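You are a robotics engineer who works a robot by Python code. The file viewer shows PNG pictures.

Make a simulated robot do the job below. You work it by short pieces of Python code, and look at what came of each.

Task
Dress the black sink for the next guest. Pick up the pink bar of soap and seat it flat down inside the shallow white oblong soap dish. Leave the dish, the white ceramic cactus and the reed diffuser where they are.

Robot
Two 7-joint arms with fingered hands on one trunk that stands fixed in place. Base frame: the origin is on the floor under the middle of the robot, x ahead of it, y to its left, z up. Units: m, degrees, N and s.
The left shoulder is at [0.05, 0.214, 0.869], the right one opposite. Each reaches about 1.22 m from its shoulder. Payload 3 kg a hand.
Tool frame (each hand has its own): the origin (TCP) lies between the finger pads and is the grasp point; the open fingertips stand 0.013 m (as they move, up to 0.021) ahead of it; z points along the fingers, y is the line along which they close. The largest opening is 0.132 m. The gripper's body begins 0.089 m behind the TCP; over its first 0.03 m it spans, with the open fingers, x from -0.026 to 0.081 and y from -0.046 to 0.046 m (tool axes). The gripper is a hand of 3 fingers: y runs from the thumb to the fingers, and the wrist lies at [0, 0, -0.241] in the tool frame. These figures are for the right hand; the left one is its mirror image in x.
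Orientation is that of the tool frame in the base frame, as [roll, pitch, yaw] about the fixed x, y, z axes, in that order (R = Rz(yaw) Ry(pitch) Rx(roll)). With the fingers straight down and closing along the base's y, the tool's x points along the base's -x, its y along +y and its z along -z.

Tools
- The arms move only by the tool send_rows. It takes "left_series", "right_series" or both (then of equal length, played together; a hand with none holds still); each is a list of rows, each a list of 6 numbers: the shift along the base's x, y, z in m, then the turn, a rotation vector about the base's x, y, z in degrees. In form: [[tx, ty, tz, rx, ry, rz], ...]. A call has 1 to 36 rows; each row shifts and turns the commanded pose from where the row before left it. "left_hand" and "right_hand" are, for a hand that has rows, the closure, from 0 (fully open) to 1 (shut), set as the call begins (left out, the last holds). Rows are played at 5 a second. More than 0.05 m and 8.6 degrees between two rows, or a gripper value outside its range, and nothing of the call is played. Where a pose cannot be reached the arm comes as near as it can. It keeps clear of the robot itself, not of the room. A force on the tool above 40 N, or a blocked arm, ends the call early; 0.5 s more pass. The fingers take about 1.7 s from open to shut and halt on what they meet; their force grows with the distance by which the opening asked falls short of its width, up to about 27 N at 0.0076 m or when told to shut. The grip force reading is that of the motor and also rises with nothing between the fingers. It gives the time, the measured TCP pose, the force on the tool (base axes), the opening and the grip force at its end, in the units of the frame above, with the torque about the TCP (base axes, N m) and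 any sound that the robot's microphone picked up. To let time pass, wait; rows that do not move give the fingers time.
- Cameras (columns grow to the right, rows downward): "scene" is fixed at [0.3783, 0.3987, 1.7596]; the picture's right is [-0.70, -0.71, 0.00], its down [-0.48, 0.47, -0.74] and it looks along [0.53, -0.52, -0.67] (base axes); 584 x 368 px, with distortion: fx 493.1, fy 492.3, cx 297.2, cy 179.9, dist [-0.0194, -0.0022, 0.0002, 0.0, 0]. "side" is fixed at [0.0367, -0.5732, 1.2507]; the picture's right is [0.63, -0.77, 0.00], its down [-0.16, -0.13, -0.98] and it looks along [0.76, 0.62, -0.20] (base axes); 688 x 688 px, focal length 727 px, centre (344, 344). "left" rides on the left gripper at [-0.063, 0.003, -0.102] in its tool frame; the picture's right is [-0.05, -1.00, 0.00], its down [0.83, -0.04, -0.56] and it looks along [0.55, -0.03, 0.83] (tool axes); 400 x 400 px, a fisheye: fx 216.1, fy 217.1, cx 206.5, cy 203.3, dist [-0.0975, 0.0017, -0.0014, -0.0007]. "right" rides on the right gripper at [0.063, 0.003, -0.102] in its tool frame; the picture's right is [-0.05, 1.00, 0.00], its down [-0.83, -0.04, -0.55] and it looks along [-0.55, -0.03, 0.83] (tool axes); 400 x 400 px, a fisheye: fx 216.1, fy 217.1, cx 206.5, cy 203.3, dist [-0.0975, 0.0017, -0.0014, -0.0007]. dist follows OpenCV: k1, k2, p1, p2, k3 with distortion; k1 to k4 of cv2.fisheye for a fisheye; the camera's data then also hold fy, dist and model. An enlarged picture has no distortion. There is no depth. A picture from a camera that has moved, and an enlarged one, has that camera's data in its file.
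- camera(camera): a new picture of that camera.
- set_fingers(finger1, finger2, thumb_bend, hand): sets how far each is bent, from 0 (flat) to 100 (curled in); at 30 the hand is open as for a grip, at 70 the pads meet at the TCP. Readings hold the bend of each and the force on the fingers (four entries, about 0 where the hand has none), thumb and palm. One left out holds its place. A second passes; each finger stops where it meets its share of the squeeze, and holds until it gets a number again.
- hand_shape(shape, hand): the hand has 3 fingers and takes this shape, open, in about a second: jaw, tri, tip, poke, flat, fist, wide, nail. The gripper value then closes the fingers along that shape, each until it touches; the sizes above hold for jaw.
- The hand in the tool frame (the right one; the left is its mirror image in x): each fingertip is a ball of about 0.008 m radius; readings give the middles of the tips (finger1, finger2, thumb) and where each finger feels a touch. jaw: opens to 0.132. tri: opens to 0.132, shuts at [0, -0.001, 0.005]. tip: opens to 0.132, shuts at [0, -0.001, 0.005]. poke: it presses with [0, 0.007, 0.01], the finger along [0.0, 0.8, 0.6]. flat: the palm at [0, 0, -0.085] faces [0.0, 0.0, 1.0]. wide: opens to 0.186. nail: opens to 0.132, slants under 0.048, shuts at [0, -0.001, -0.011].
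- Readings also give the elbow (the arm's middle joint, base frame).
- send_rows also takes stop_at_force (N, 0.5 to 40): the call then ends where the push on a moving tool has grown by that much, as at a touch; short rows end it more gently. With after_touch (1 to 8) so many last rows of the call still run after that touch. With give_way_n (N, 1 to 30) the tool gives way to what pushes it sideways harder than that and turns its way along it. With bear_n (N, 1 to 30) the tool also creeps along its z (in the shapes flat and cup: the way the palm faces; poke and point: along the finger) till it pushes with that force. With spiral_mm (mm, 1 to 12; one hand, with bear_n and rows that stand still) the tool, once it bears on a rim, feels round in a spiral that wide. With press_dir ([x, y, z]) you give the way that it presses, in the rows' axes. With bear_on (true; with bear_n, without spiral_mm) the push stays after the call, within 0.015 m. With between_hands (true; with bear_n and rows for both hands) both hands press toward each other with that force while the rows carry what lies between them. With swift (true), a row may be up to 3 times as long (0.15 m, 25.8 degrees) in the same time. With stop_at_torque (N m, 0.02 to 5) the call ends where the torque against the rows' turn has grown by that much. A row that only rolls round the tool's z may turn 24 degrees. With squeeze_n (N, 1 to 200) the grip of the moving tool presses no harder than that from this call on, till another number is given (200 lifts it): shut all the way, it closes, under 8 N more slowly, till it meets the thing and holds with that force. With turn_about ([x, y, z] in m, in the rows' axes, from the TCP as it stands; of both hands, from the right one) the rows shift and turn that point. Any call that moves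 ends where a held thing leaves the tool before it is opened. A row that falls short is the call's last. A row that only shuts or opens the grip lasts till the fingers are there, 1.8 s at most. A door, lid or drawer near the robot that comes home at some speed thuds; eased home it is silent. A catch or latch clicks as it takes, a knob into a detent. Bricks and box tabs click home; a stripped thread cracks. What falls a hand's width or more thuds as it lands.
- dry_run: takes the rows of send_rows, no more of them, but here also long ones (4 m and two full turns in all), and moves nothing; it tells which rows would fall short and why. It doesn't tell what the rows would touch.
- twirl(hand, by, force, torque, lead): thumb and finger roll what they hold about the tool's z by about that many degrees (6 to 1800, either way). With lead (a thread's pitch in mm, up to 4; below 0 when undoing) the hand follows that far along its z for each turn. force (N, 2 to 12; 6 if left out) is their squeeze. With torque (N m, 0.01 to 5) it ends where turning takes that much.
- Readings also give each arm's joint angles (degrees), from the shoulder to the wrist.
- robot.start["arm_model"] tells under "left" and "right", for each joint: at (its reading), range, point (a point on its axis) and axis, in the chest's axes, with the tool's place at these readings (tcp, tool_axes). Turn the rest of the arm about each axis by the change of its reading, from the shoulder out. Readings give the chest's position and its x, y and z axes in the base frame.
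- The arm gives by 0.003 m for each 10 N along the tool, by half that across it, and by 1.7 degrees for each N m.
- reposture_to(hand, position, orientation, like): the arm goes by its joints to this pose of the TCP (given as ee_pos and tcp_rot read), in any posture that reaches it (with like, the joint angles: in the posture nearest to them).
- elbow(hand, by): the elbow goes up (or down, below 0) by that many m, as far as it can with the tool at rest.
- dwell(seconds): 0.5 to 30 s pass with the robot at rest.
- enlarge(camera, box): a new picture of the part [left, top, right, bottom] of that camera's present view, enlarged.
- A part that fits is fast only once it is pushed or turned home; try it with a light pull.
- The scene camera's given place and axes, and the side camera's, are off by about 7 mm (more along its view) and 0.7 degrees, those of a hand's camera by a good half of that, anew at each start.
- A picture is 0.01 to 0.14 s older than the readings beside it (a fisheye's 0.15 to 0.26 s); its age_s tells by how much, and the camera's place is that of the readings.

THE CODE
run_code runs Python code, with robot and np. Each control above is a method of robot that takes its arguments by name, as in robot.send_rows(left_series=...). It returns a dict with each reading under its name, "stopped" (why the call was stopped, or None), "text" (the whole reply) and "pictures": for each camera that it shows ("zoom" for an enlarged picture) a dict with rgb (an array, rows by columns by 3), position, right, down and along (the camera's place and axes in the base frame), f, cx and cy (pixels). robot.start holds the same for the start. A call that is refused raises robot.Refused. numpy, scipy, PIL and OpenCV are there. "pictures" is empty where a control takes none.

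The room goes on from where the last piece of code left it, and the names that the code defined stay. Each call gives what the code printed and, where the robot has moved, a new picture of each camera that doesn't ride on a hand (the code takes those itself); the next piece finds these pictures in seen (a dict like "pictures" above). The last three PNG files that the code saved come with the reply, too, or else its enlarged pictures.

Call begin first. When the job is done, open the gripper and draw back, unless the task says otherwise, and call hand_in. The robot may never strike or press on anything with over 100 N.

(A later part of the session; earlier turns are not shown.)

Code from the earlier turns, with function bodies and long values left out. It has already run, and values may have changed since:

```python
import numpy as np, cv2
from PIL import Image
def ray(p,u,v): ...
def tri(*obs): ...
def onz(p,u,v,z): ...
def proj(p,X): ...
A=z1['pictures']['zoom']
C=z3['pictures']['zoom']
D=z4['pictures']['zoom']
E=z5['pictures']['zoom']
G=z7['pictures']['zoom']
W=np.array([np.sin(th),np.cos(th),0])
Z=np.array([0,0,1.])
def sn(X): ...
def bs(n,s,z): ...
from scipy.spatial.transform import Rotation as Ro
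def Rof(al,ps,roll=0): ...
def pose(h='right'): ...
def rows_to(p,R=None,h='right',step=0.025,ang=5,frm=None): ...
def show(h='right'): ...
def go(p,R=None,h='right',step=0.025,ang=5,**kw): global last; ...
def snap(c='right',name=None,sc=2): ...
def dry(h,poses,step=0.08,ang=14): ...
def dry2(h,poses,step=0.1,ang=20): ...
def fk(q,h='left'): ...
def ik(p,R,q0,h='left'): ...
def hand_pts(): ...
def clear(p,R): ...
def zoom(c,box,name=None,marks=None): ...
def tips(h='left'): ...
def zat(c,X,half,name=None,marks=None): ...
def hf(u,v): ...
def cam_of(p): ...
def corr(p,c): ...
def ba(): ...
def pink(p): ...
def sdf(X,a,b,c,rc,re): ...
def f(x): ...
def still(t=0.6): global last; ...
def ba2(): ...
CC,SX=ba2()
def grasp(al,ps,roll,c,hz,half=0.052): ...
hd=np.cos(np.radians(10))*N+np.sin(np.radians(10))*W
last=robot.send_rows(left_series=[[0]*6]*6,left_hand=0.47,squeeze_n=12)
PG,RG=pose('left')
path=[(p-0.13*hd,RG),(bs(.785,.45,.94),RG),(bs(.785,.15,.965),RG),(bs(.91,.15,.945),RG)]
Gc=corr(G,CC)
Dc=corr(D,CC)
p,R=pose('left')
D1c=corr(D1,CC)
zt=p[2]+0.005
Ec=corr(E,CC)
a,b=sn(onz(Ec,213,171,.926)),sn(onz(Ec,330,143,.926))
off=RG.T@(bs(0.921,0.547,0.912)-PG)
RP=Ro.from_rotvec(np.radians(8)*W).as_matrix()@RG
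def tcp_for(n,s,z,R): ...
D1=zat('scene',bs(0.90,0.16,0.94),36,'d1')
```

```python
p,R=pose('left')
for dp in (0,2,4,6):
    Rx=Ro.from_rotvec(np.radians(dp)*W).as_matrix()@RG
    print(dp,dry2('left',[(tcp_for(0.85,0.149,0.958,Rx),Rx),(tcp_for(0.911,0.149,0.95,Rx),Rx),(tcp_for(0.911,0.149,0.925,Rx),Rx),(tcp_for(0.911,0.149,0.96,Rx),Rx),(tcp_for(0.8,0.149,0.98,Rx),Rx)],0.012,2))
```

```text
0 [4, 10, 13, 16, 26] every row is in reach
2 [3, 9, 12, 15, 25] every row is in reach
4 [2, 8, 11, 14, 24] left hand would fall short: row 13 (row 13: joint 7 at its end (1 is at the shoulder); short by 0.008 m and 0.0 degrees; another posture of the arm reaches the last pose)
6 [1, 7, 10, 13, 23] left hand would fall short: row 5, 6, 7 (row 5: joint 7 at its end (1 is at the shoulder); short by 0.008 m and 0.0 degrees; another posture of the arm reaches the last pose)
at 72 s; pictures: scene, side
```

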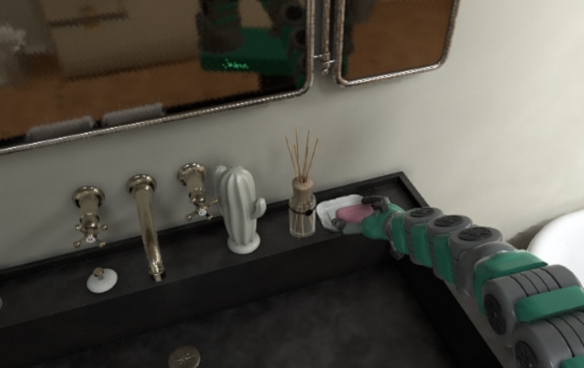

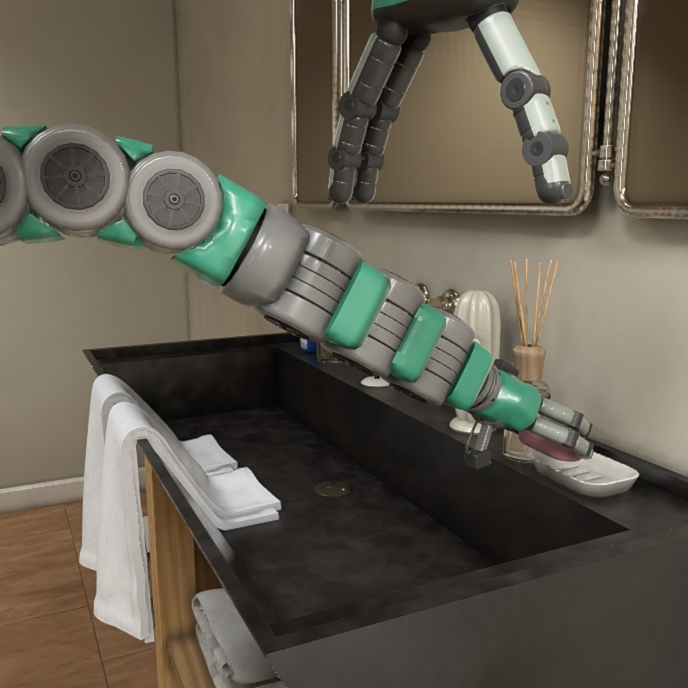

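```python
RP=RG
go(tcp_for(0.85,0.149,0.958,RP),RP,'left',0.008,1.5)
go(tcp_for(0.911,0.149,0.948,RP),RP,'left',0.008,2,stop_at_force=3)
still();print([sn(x) for x in tips()],last['left_touch'])
Qc=snap('left','c')
D1=zat('scene',bs(0.90,0.16,0.94),36,'d1')
D2=zat('side',bs(0.90,0.16,0.94),80,'d2')
```

```text
stop None t 73.9 nsz [0.851  0.1479 0.9656] rot [166.7, -65.1, -0.3] F [-1.0, 0.0, -1.8] w 0.0722 g 8.1 ff [7.8, 0.1, 0.1, 0.0, 7.9, 0.0] q [-33.2, 16.6, -2.7, 20.1, 56.1, -7.6, -125.0] elb [0.4149, -0.0543, 1.2358]
stop None t 76.8 nsz [0.9114 0.152  0.9564] rot [166.2, -65.4, -0.2] F [-0.3, -0.2, -0.8] w 0.0722 g 8.5 ff [7.9, 0.1, 0.1, 0.0, 7.9, 0.0] q [-36.4, 19.9, 1.5, 15.3, 70.7, -6.2, -147.3] elb [0.4561, -0.0673, 1.1963]
[array([0.9215, 0.1031, 0.9488]), array([0.9277, 0.121 , 0.9692]), array([0.9044, 0.1996, 0.9504])] [[-0.0108, 0.0435, 0.0048], None, [-0.001, -0.0405, 0.004]]
at 77 s; pictures: scene, side, c.png, d1.png, d2.png
```

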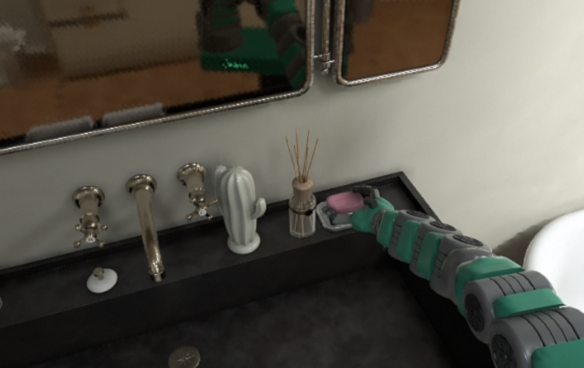

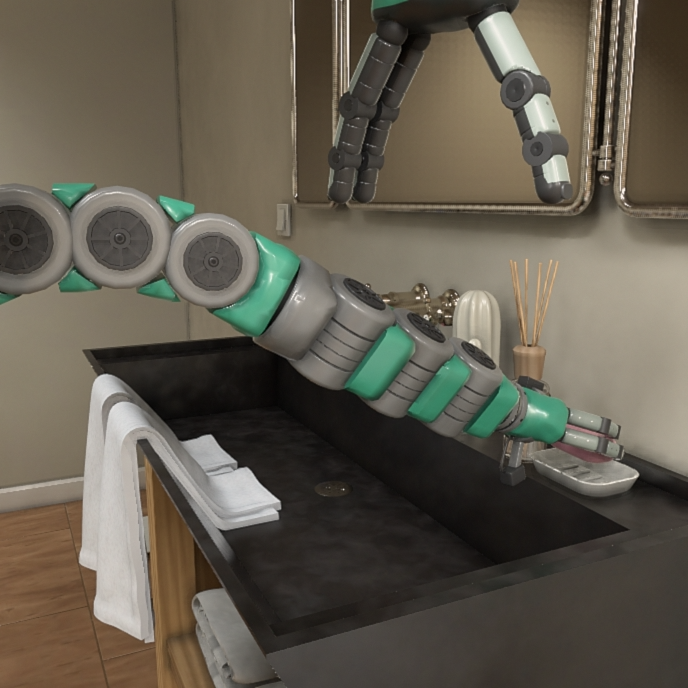

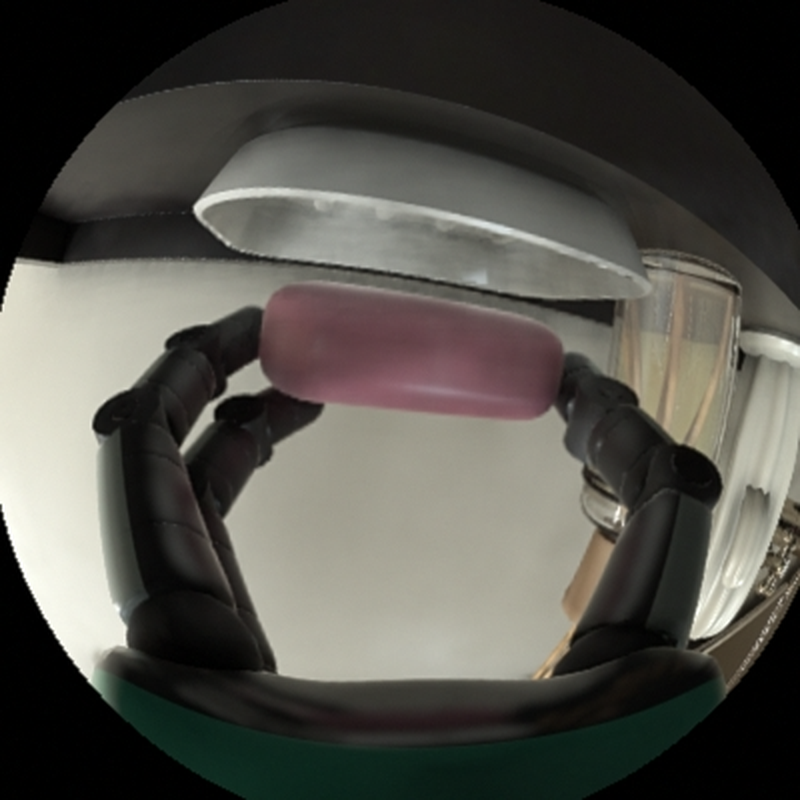

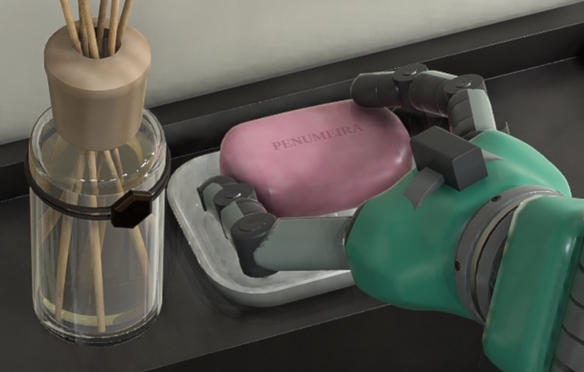

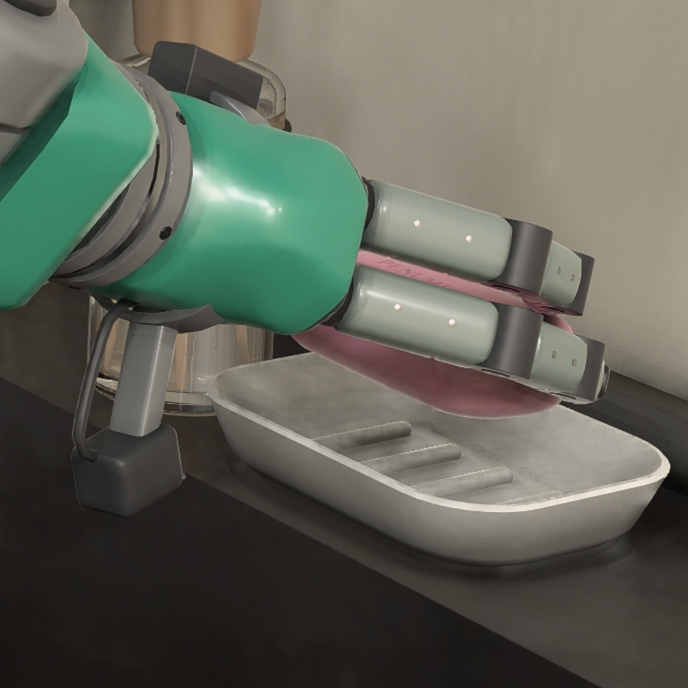

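```python
p,R=pose('left');D1c=corr(D1,CC);zt=p[2]+0.005
a,b=sn(onz(D1c,275,147,zt)),sn(onz(D1c,360,128,zt));print(a,b,(a+b)/2)
Qk=corr(Qc,CC)
print('rim by hand cam',[sn(onz(Qk,*hf(*q),0.922)) for q in [(194,210),(250,188),(400,205),(550,245),(650,290),(560,299),(400,275),(240,252)]])
go(tcp_for(0.911,0.1495,0.931,RP),RP,'left',0.003,2,stop_at_force=2.5)
still();print([sn(x) for x in tips()],last['left_touch'],last['left_mean force'])
Qc=snap('left','c')
D1=zat('scene',bs(0.90,0.16,0.93),36,'d1')
D2=zat('side',bs(0.90,0.14,0.925),65,'d2')
```

```text
[0.9127 0.1705 0.9616] [0.9113 0.1303 0.9616] [0.912  0.1504 0.9616]
rim by hand cam [array([0.8944, 0.0849, 0.922 ]), array([0.8759, 0.1021, 0.922 ]), array([0.875 , 0.1318, 0.922 ]), array([0.8749, 0.1651, 0.922 ]), array([0.8789, 0.202 , 0.922 ]), array([0.9326, 0.2064, 0.922 ]), array([0.9605, 0.1507, 0.922 ]), array([0.9534, 0.0882, 0.922 ])]
stop None t 79.1 nsz [0.913  0.1518 0.9412] rot [166.2, -65.5, 0.3] F [1.1, 0.8, -1.6] w 0.0722 g 8.6 ff [7.9, 0.1, 0.1, 0.0, 7.9, 0.2] q [-35.7, 20.4, 0.8, 15.2, 68.7, -6.5, -144.0] elb [0.4596, -0.0673, 1.1831]
[array([0.9236, 0.1028, 0.9333]), array([0.9296, 0.1208, 0.9537]), array([0.9057, 0.1992, 0.935 ])] [[-0.0104, 0.0442, 0.0054], None, [-0.001, -0.0405, 0.004]] [-0.13, -0.12, -1.06]
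at 80 s; pictures: scene, side, c.png, d1.png, d2.png
```

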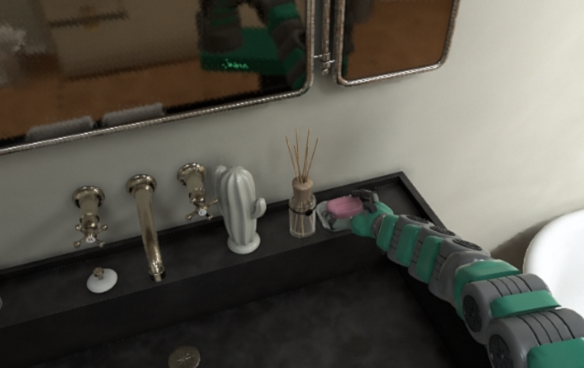

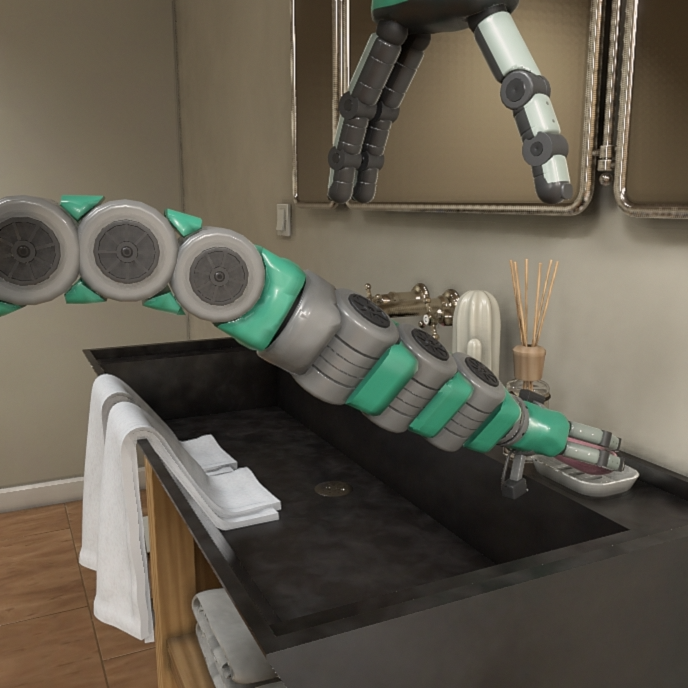

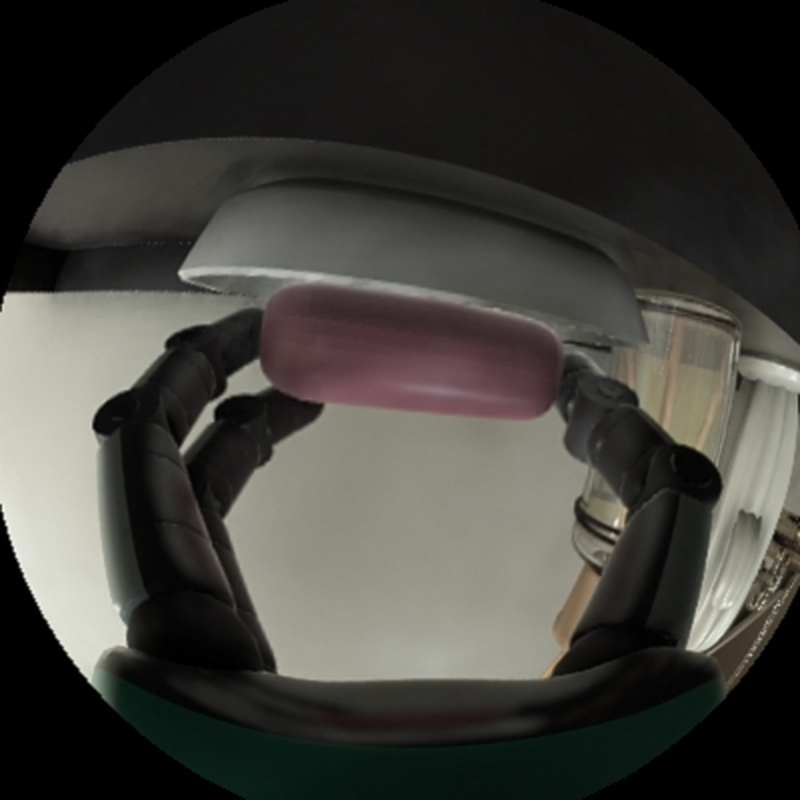

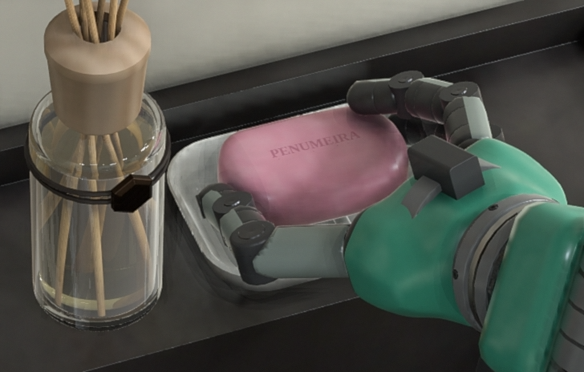

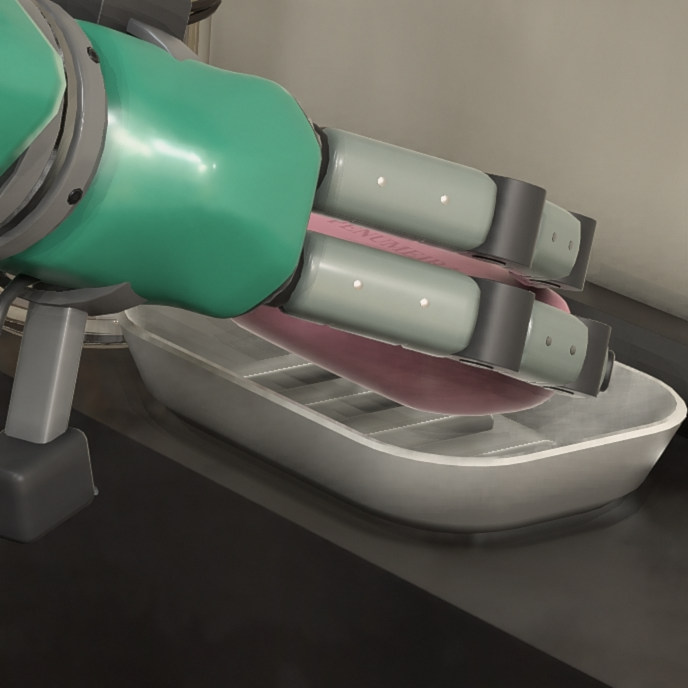

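```python
for i in range(4):
    last=robot.send_rows(left_series=[list(map(float,np.r_[-0.0002*W-0.00125*Z,0,0,0]))]*2+[[0]*6]*5)
    print(sn(pose('left')[0]),last.get('left_mean force'),last['left_finger forces'],last['left_touch'],last['stopped'])
    if last['left_mean force'][2]>-0.2: break
Qc=snap('left','c')
D1=zat('scene',bs(0.90,0.16,0.93),36,'d1')
D2=zat('side',bs(0.90,0.14,0.925),65,'d2')
```

```text
[0.914  0.151  0.9378] [-0.16, 0.07, -0.89] [7.9, 0.0, 0.0, 0.0, 8.0, 0.0] [[-0.0107, 0.0443, 0.0046], None, [-0.0014, -0.0412, 0.0042]] None
[0.9131 0.1508 0.9354] [-0.13, 0.11, -1.02] [7.8, 0.0, 0.0, 0.0, 7.9, 0.1] [[-0.0111, 0.0436, 0.0045], None, [-0.0005, -0.0412, 0.0041]] None
[0.9132 0.1501 0.9326] [-0.23, 0.12, -0.98] [7.9, 0.1, 0.1, 0.0, 7.9, 0.1] [[-0.011, 0.0439, 0.0053], None, [-0.0012, -0.0406, 0.0037]] None
[0.9124 0.15   0.9306] [0.07, 0.34, -0.95] [7.9, 0.0, 0.0, 0.0, 7.8, 0.0] [[-0.0116, 0.0447, 0.0056], None, [-0.0014, -0.0417, 0.0035]] None
at 86 s; pictures: scene, side, c.png, d1.png, d2.png
```

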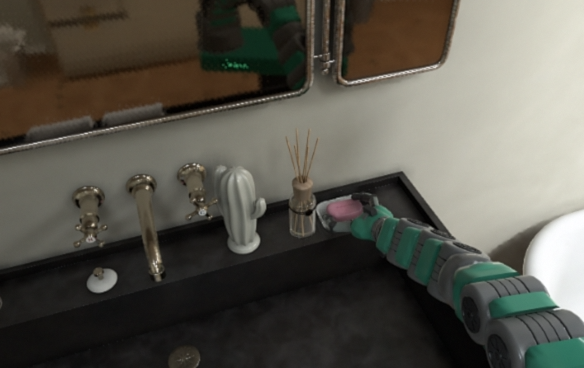

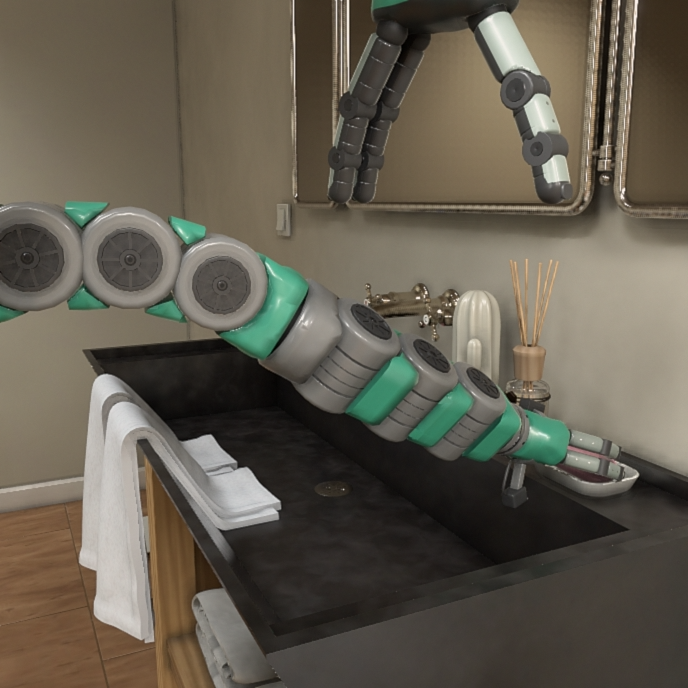

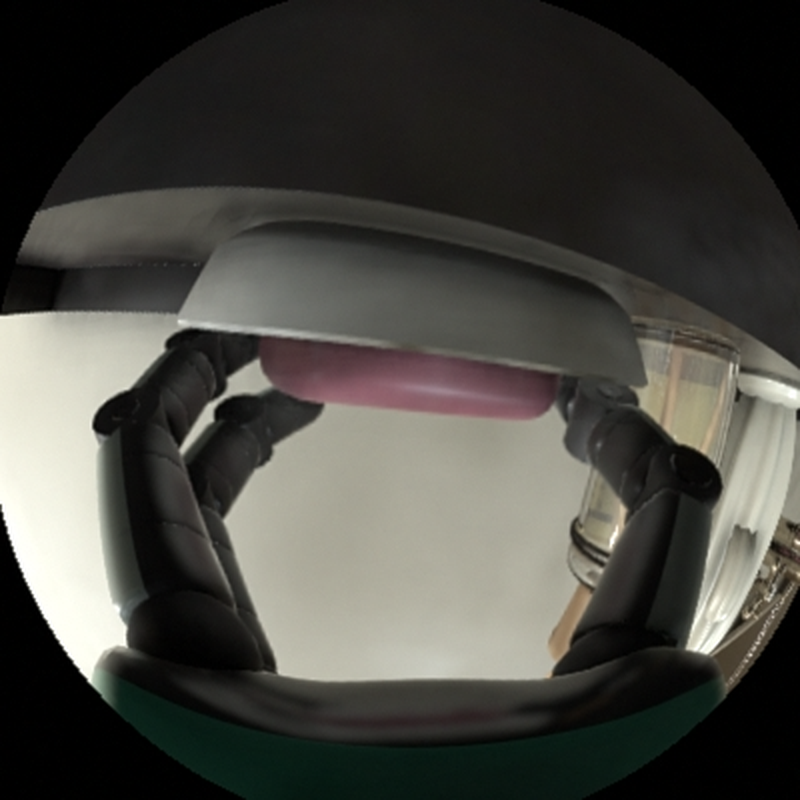

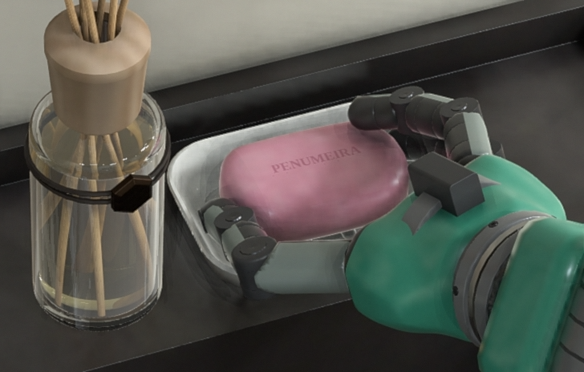

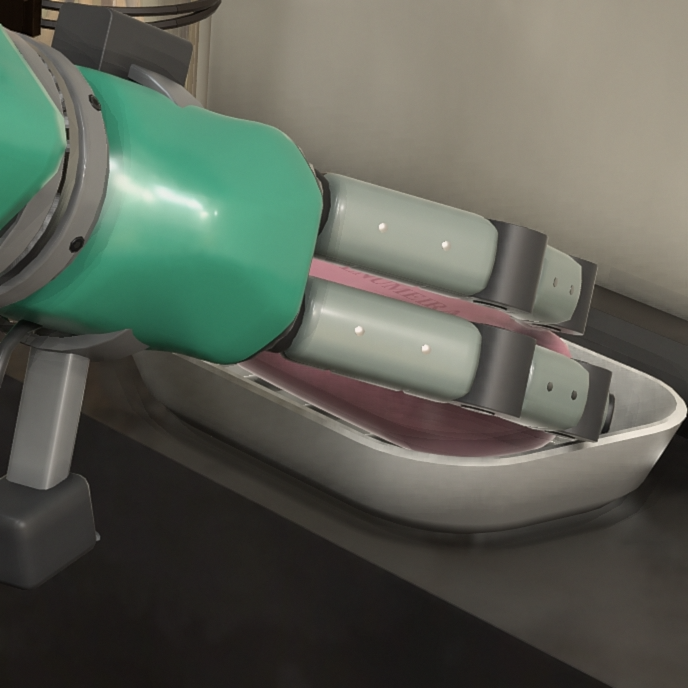

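```python
last=robot.send_rows(left_series=[[0]*6]*5,left_hand=0.40);show('left');print(last['left_fingertips'],last['left_touch'])
last=robot.send_rows(left_series=[[0]*6]*5,left_hand=0.33);show('left');print(last['left_fingertips'],last['left_touch'],last.get('left_mean force'))
still()
Qc=snap('left','c')
D1=zat('scene',bs(0.90,0.16,0.93),36,'d1')
D2=zat('side',bs(0.90,0.14,0.925),65,'d2')
```

```text
stop None t 87.8 nsz [0.913  0.1506 0.932 ] rot [165.7, -65.4, 0.7] F [0.3, -0.7, 2.4] w 0.0764 g 0.1 ff [4.3, 0.0, 0.1, 0.1, 4.5, 0.0] q [-35.0, 20.6, 0.2, 15.3, 66.9, -6.6, -141.1] elb [0.4653, -0.0727, 1.1807]
[[-0.0122, 0.0509, 0.0048], [0.0118, 0.0371, 0.0049], [-0.0002, -0.0502, 0.0039]] [[-0.0178, 0.0572, 0.0004], None, [-0.0052, -0.0566, 0.0055]]
stop None t 89.9 nsz [0.9139 0.1501 0.9323] rot [165.6, -65.4, 0.8] F [1.0, 0.2, 3.6] w 0.0879 g 0.0 ff [16.3, 0.0, 0.1, 0.0, 16.1, 0.0] q [-35.0, 20.6, 0.2, 15.3, 66.9, -6.6, -141.0] elb [0.4653, -0.0727, 1.1807]
[[-0.012, 0.0509, 0.0057], [0.0113, 0.0514, 0.0053], [0.0, -0.0516, 0.005]] [[-0.0163, 0.0576, 0.0072], None, [-0.0051, -0.0602, 0.0062]] [-0.3, -0.63, 4.16]
at 91 s; pictures: scene, side, c.png, d1.png, d2.png
```

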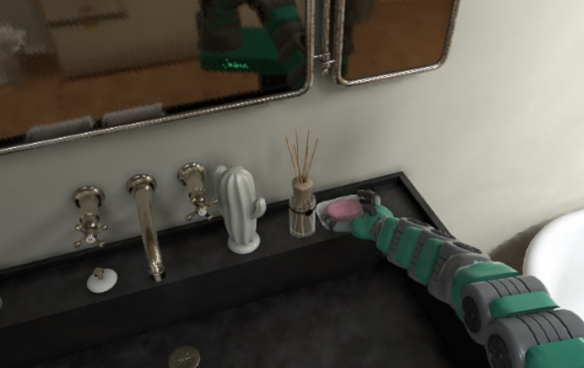

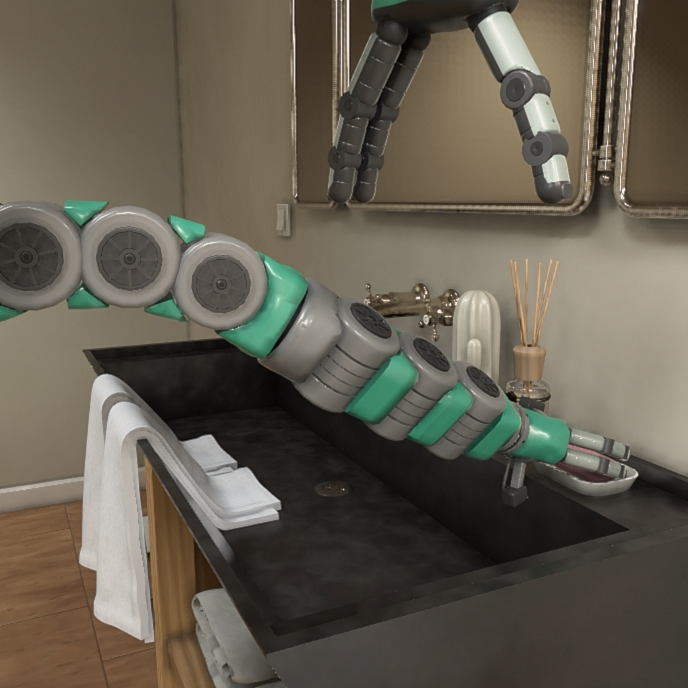

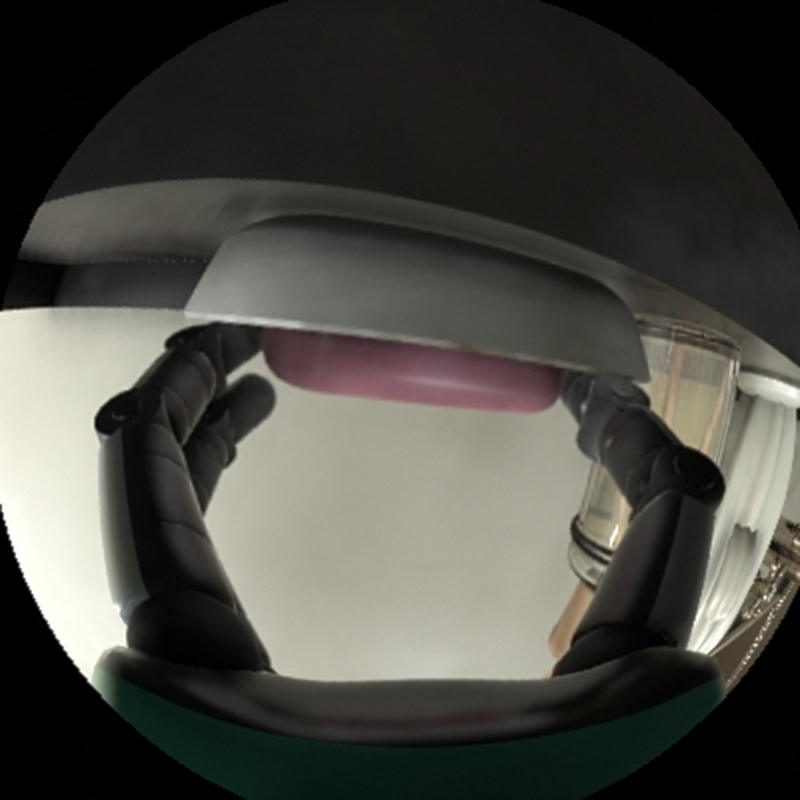

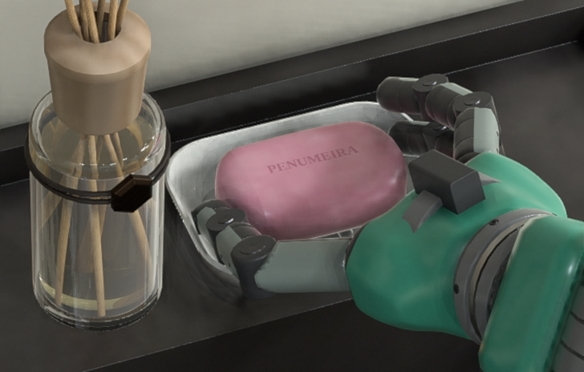

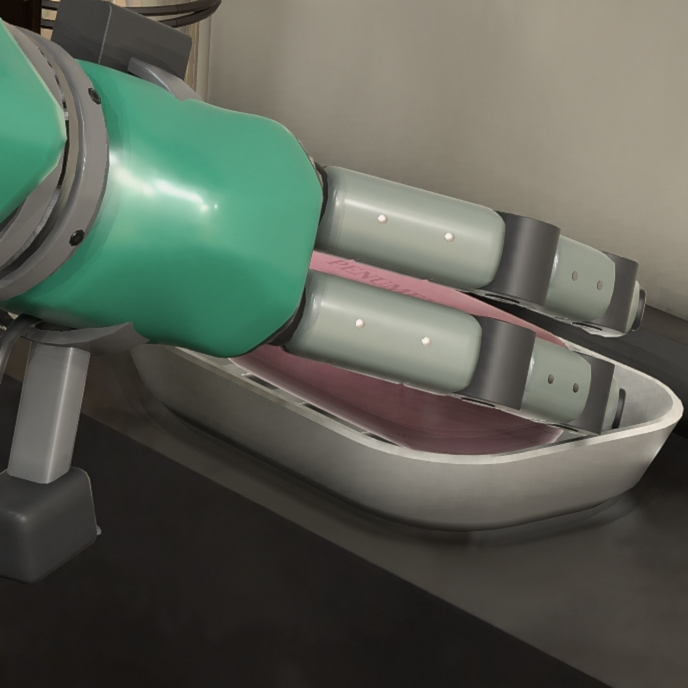

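```python
last=robot.send_rows(left_series=[[0]*6]*6,left_hand=0.368);show('left');print(last['left_fingertips'],last['left_touch'],last.get('left_mean force'))
```

```text
stop None t 92.1 nsz [0.9123 0.1507 0.9324] rot [165.7, -65.4, 0.8] F [-0.8, 0.1, 2.9] w 0.0808 g 0.7 ff [3.4, 0.1, 0.0, 0.0, 1.1, 0.0] q [-35.0, 20.6, 0.2, 15.3, 66.8, -6.6, -141.0] elb [0.4653, -0.0727, 1.1807]
[[-0.0116, 0.0493, 0.0049], [0.0118, 0.0458, 0.0056], [0.0003, -0.0507, 0.0042]] [[-0.016, 0.0528, 0.0004], None, [-0.0024, -0.0478, 0.0032]] [0.28, 0.21, 3.52]
at 92 s; pictures: scene, side
```

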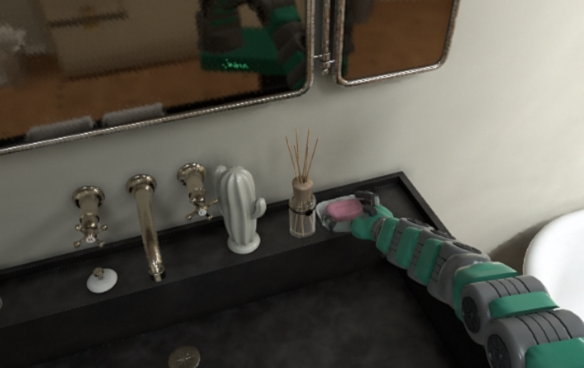

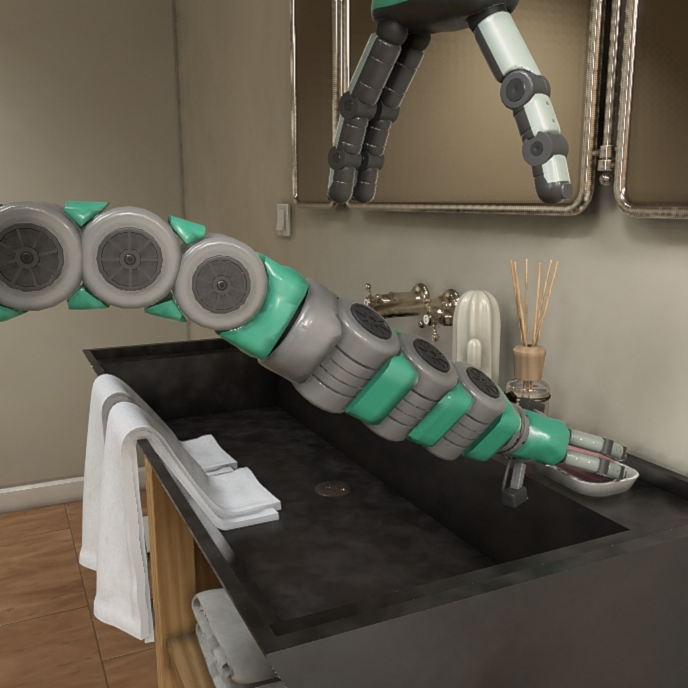

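```python
def step(dz,c=None,n=3):
    global last
    kw={} if c is None else dict(left_hand=c)
    last=robot.send_rows(left_series=([[0,0,dz/n,0,0,0]]*n if dz else [])+[[0]*6]*5,**kw)
    print(sn(pose('left')[0]),last.get('left_mean force'),last['left_finger forces'],last['left_gripper_width'],last['left_fingertips'],last['left_touch'],last['stopped'])
step(0.005)
step(0,0.335)
Qc=snap('left','c')
D2=zat('side',bs(0.90,0.14,0.925),65,'d2')
```

```text
[0.9124 0.1494 0.9344] [-0.07, 0.23, -0.21] [0.5, 0.0, 0.1, 0.0, 0.6, 0.1] 0.0818 [[-0.0116, 0.0493, 0.0049], [0.0118, 0.0458, 0.0056], [0.0001, -0.0503, 0.0041]] [[-0.012, 0.0434, 0.0055], None, [-0.0017, -0.0425, 0.0052]] None
[0.9124 0.1493 0.9344] [-0.07, -0.29, 0.17] [0.1, 0.1, 0.1, 0.0, 1.0, 0.1] 0.0888 [[-0.0124, 0.0522, 0.0061], [0.0117, 0.0526, 0.0049], [-0.0006, -0.0538, 0.0041]] [None, None, [-0.0053, -0.0602, 0.0094]] None
at 96 s; pictures: scene, side, c.png, d2.png
```

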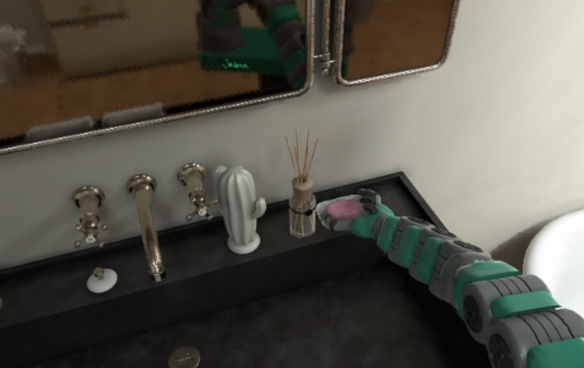

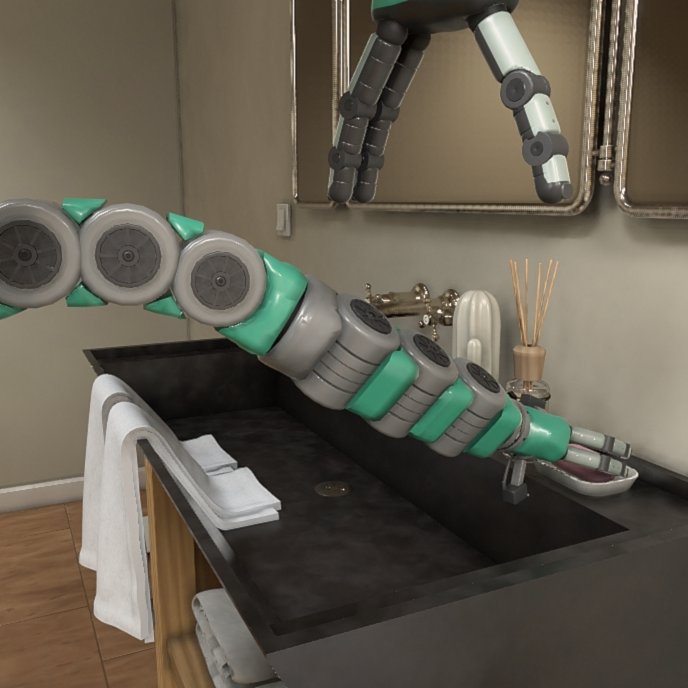

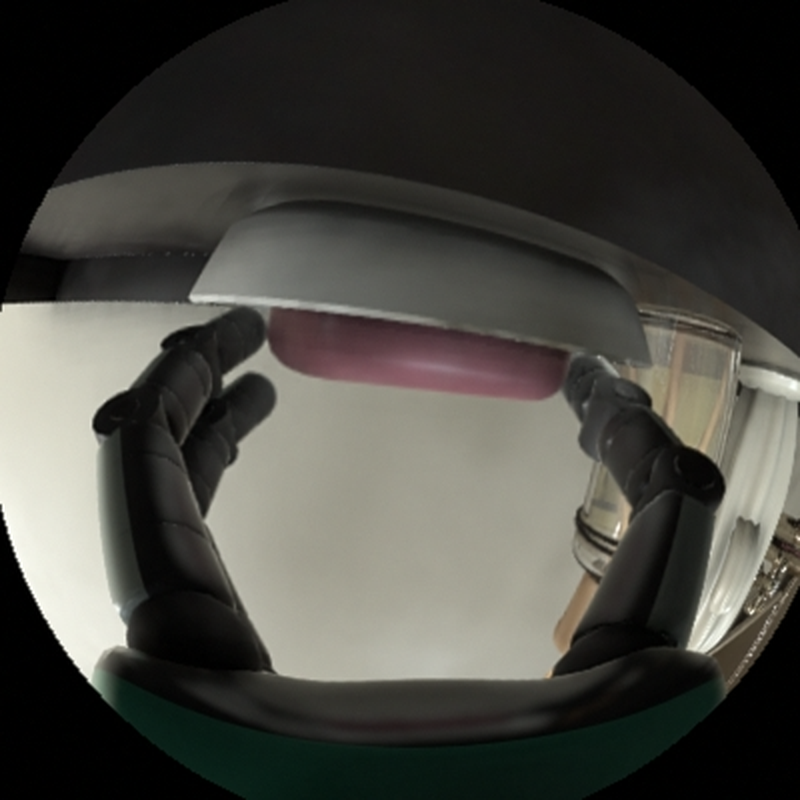

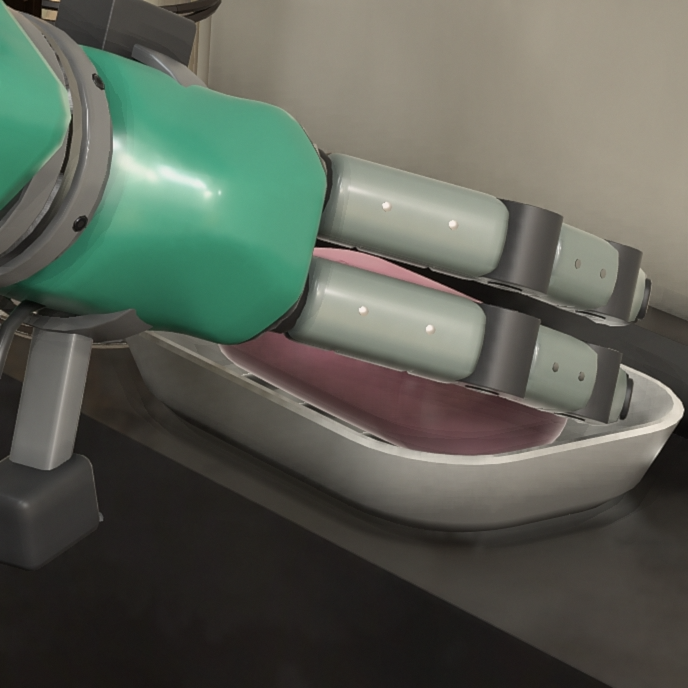

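```python
step(0.008,None,4)
step(0.016,None,4)
p,R=pose('left')
go(p-0.12*hd+[0,0,.01],None,'left',0.01,3)
go(bs(0.68,0.20,1.03),None,'left',0.015,3,left_hand=0.0)
still()
D1=zat('scene',bs(0.91,0.16,0.93),36,'d1')
D2=zat('side',bs(0.91,0.15,0.925),65,'d2')
D3=zat('left',bs(0.91,0.15,0.925),50,'d3')
```

```text
Traceback (most recent call last):
  File "code35", line 2, in <module>
    step(0.008,None,4)
    ~~~~^^^^^^^^^^^^^^
  File "code34", line 6, in step
    print(sn(pose('left')[0]),last.get('left_mean force'),last['left_finger forces'],last['left_gripper_width'],last['left_fingertips'],last['left_touch'],last['stopped'])
                                                                                                                                        ~~~~^^^^^^^^^^^^^^
KeyError: 'left_touch'
at 98 s; pictures: scene, side
```

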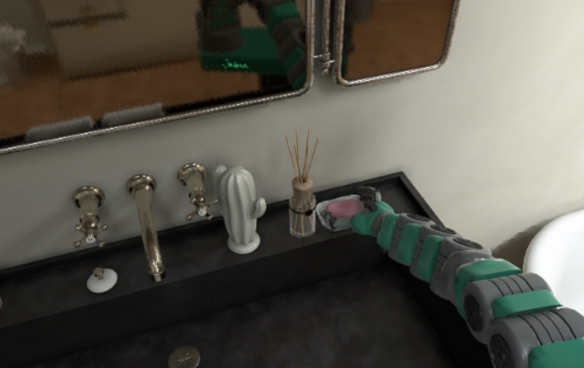

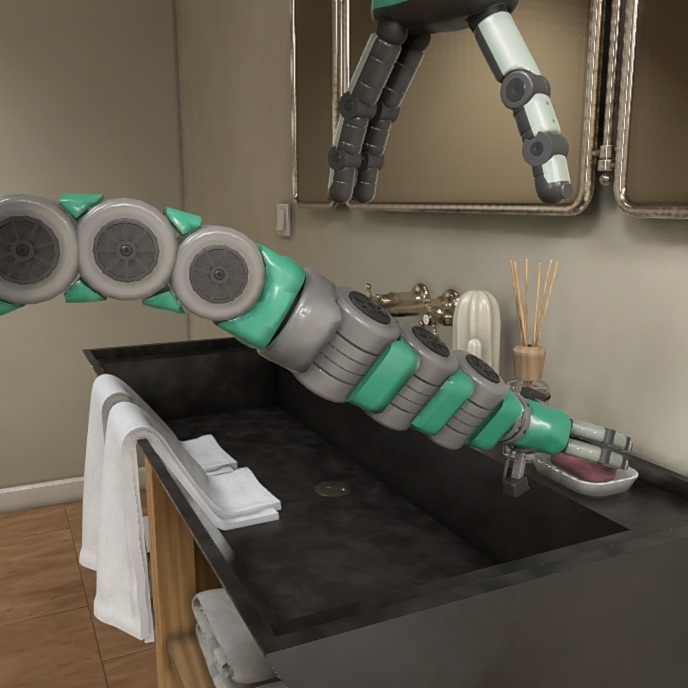

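```python
show('left')
p,R=pose('left')
go(p+[0,0,.016],None,'left',0.004,3)
p,R=pose('left')
go(p-0.12*hd+[0,0,.01],None,'left',0.01,3)
go(bs(0.70,0.22,1.02),Rof(32,10,176),'left',0.015,3,left_hand=0.0)
still()
D1=zat('scene',bs(0.91,0.16,0.93),36,'d1')
D2=zat('side',bs(0.91,0.15,0.925),65,'d2')
D3=zat('left',bs(0.91,0.15,0.925),50,'d3')
```

```text
stop None t 97.5 nsz [0.9135 0.1505 0.9435] rot [166.3, -65.3, 0.4] F [-0.8, -1.0, -0.5] w 0.0893 g 0.1 ff [0.1, 0.0, 0.1, 0.1, 0.1, 0.1] q [-36.3, 20.4, 1.2, 15.1, 69.8, -6.5, -145.5] elb [0.4579, -0.0707, 1.1852]
stop None t 98.8 nsz [0.9134 0.1494 0.9599] rot [166.3, -65.3, 0.4] F [0.1, 0.6, 0.6] w 0.0893 g 0.1 ff [0.1, 0.0, 0.0, 0.0, 0.0, 0.0] q [-37.5, 20.0, 2.2, 15.0, 73.6, -6.3, -150.8] elb [0.4554, -0.0658, 1.1942]
stop None t 101.8 nsz [0.7961 0.1296 0.9699] rot [166.1, -65.5, 0.3] F [0.9, 0.1, 1.3] w 0.0893 g 0.0 ff [0.1, 0.0, 0.1, 0.0, 0.1, 0.0] q [-35.8, 14.1, -3.8, 23.8, 48.9, -9.5, -112.4] elb [0.3703, -0.059, 1.2624]
stop None t 104.3 nsz [0.6982 0.2203 1.0195] rot [174.2, -58.0, -7.5] F [0.7, -1.3, -0.5] w 0.1314 g 0.3 ff [0.0, 0.0, 0.0, 0.0, 0.0, 0.0] q [-28.5, 7.9, -2.8, 28.1, 42.0, -5.5, -114.1] elb [0.3277, 0.0364, 1.3447]
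at 105 s; pictures: scene, side, d1.png, d2.png, d3.png
```

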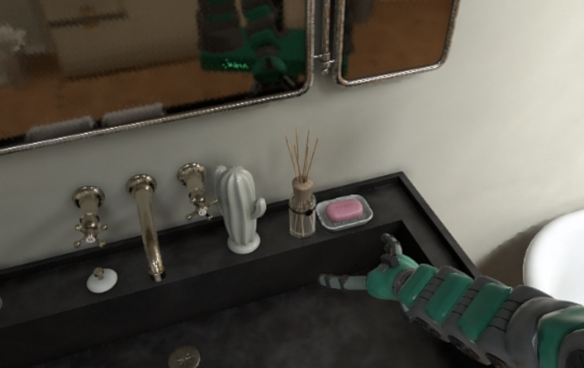

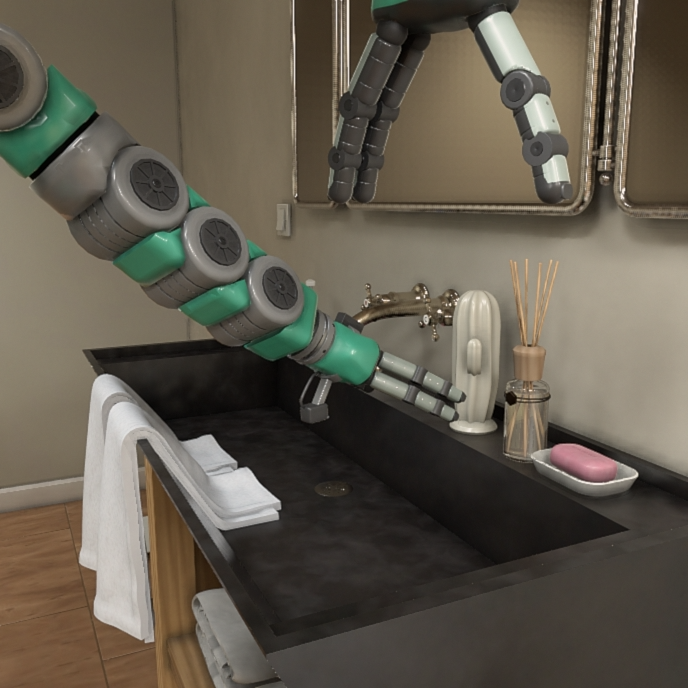

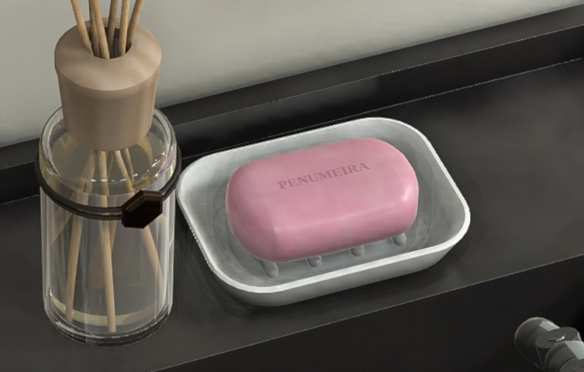

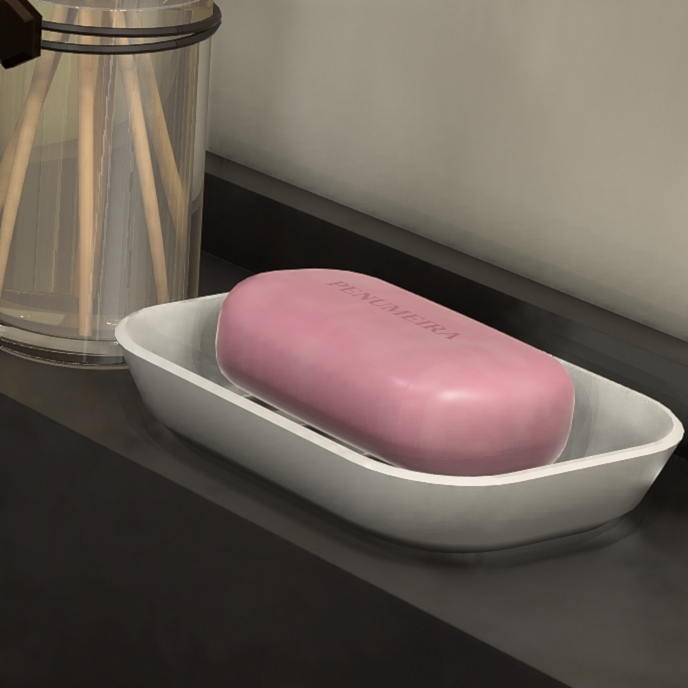

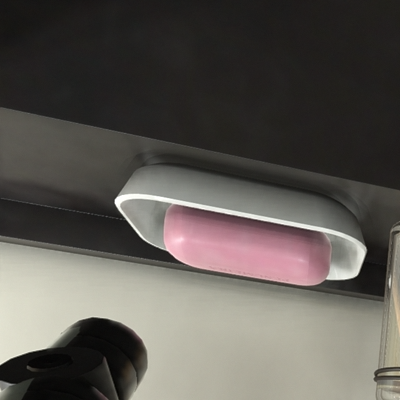

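```python
print(dry2('left',[(bs(0.60,0.36,1.08),Rof(50,15,178))],0.03,5))
go(bs(0.60,0.36,1.08),Rof(50,15,178),'left',0.02,3)
still(2.0)
for n,a,b in [('P',(281,185),(335,286)),('A',(365,167),(450,334))]:
    X,e=tri((corr(D1,CC),*a),(corr(D2,CC),*b));print(n,sn(X),e)
A2=zoom('scene',[110,150,270,310]);C2=zoom('scene',[270,120,420,250])
Image.fromarray(np.vstack([np.hstack([A['rgb'],A2['rgb']]),np.hstack([C['rgb'],C2['rgb']])])).save('cmp.png')
```

```text
[7] every row is in reach
stop None t 107.4 nsz [0.5995 0.359  1.0803] rot [178.0, -39.8, -7.3] F [0.8, 0.2, -0.2] w 0.1314 g 0.0 ff [0.0, 0.0, 0.0, 0.0, 0.0, 0.1] q [-2.4, 3.9, -12.2, 25.3, 42.4, 10.1, -112.0] elb [0.2888, 0.1006, 1.4025]
P [0.9123 0.1715 0.9381] [0.0003, 0.0003]
A [0.9097 0.1318 0.9394] [0.0002, 0.0002]
at 109 s; pictures: scene, side, cmp.png
```

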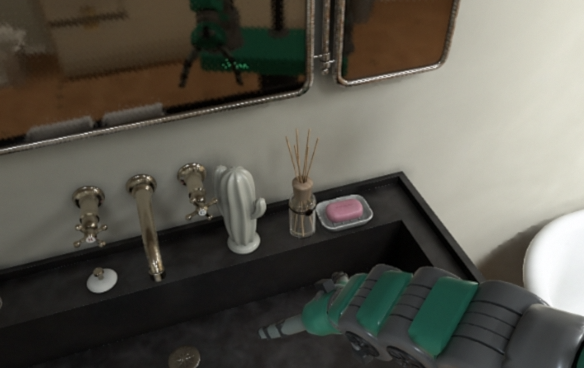

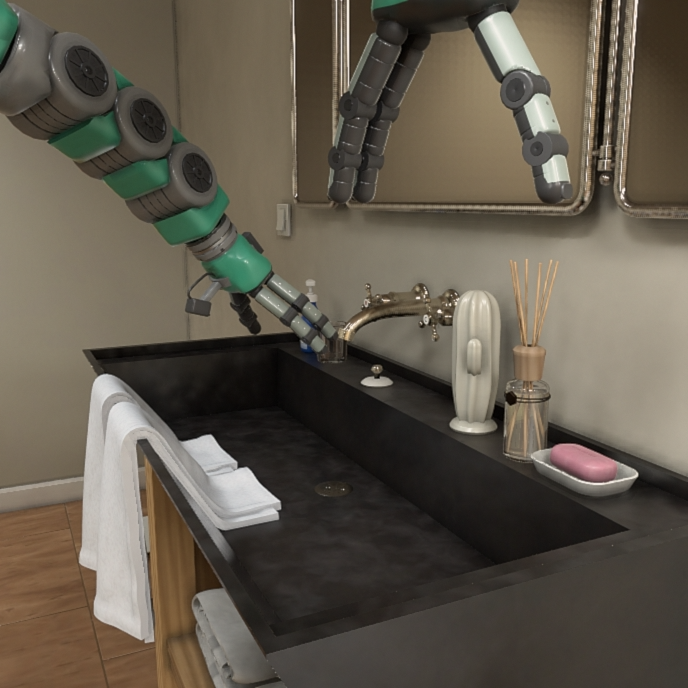

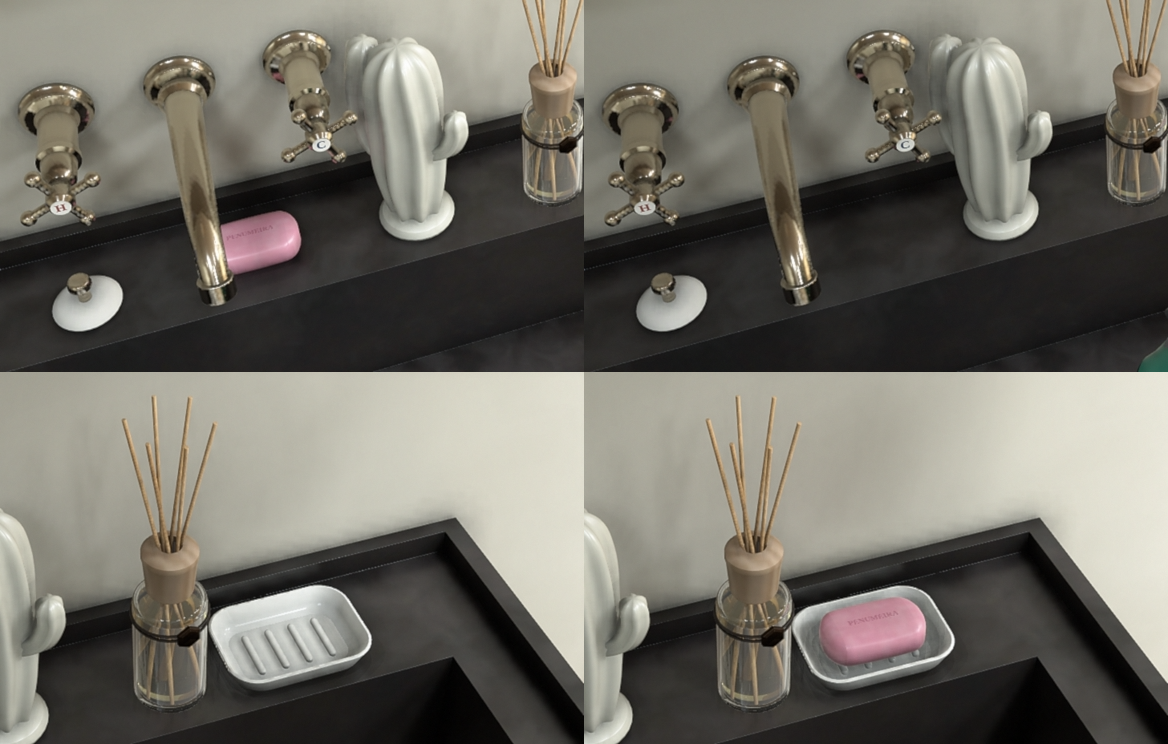

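Request:
hand_in()

```text
Handed in.
```

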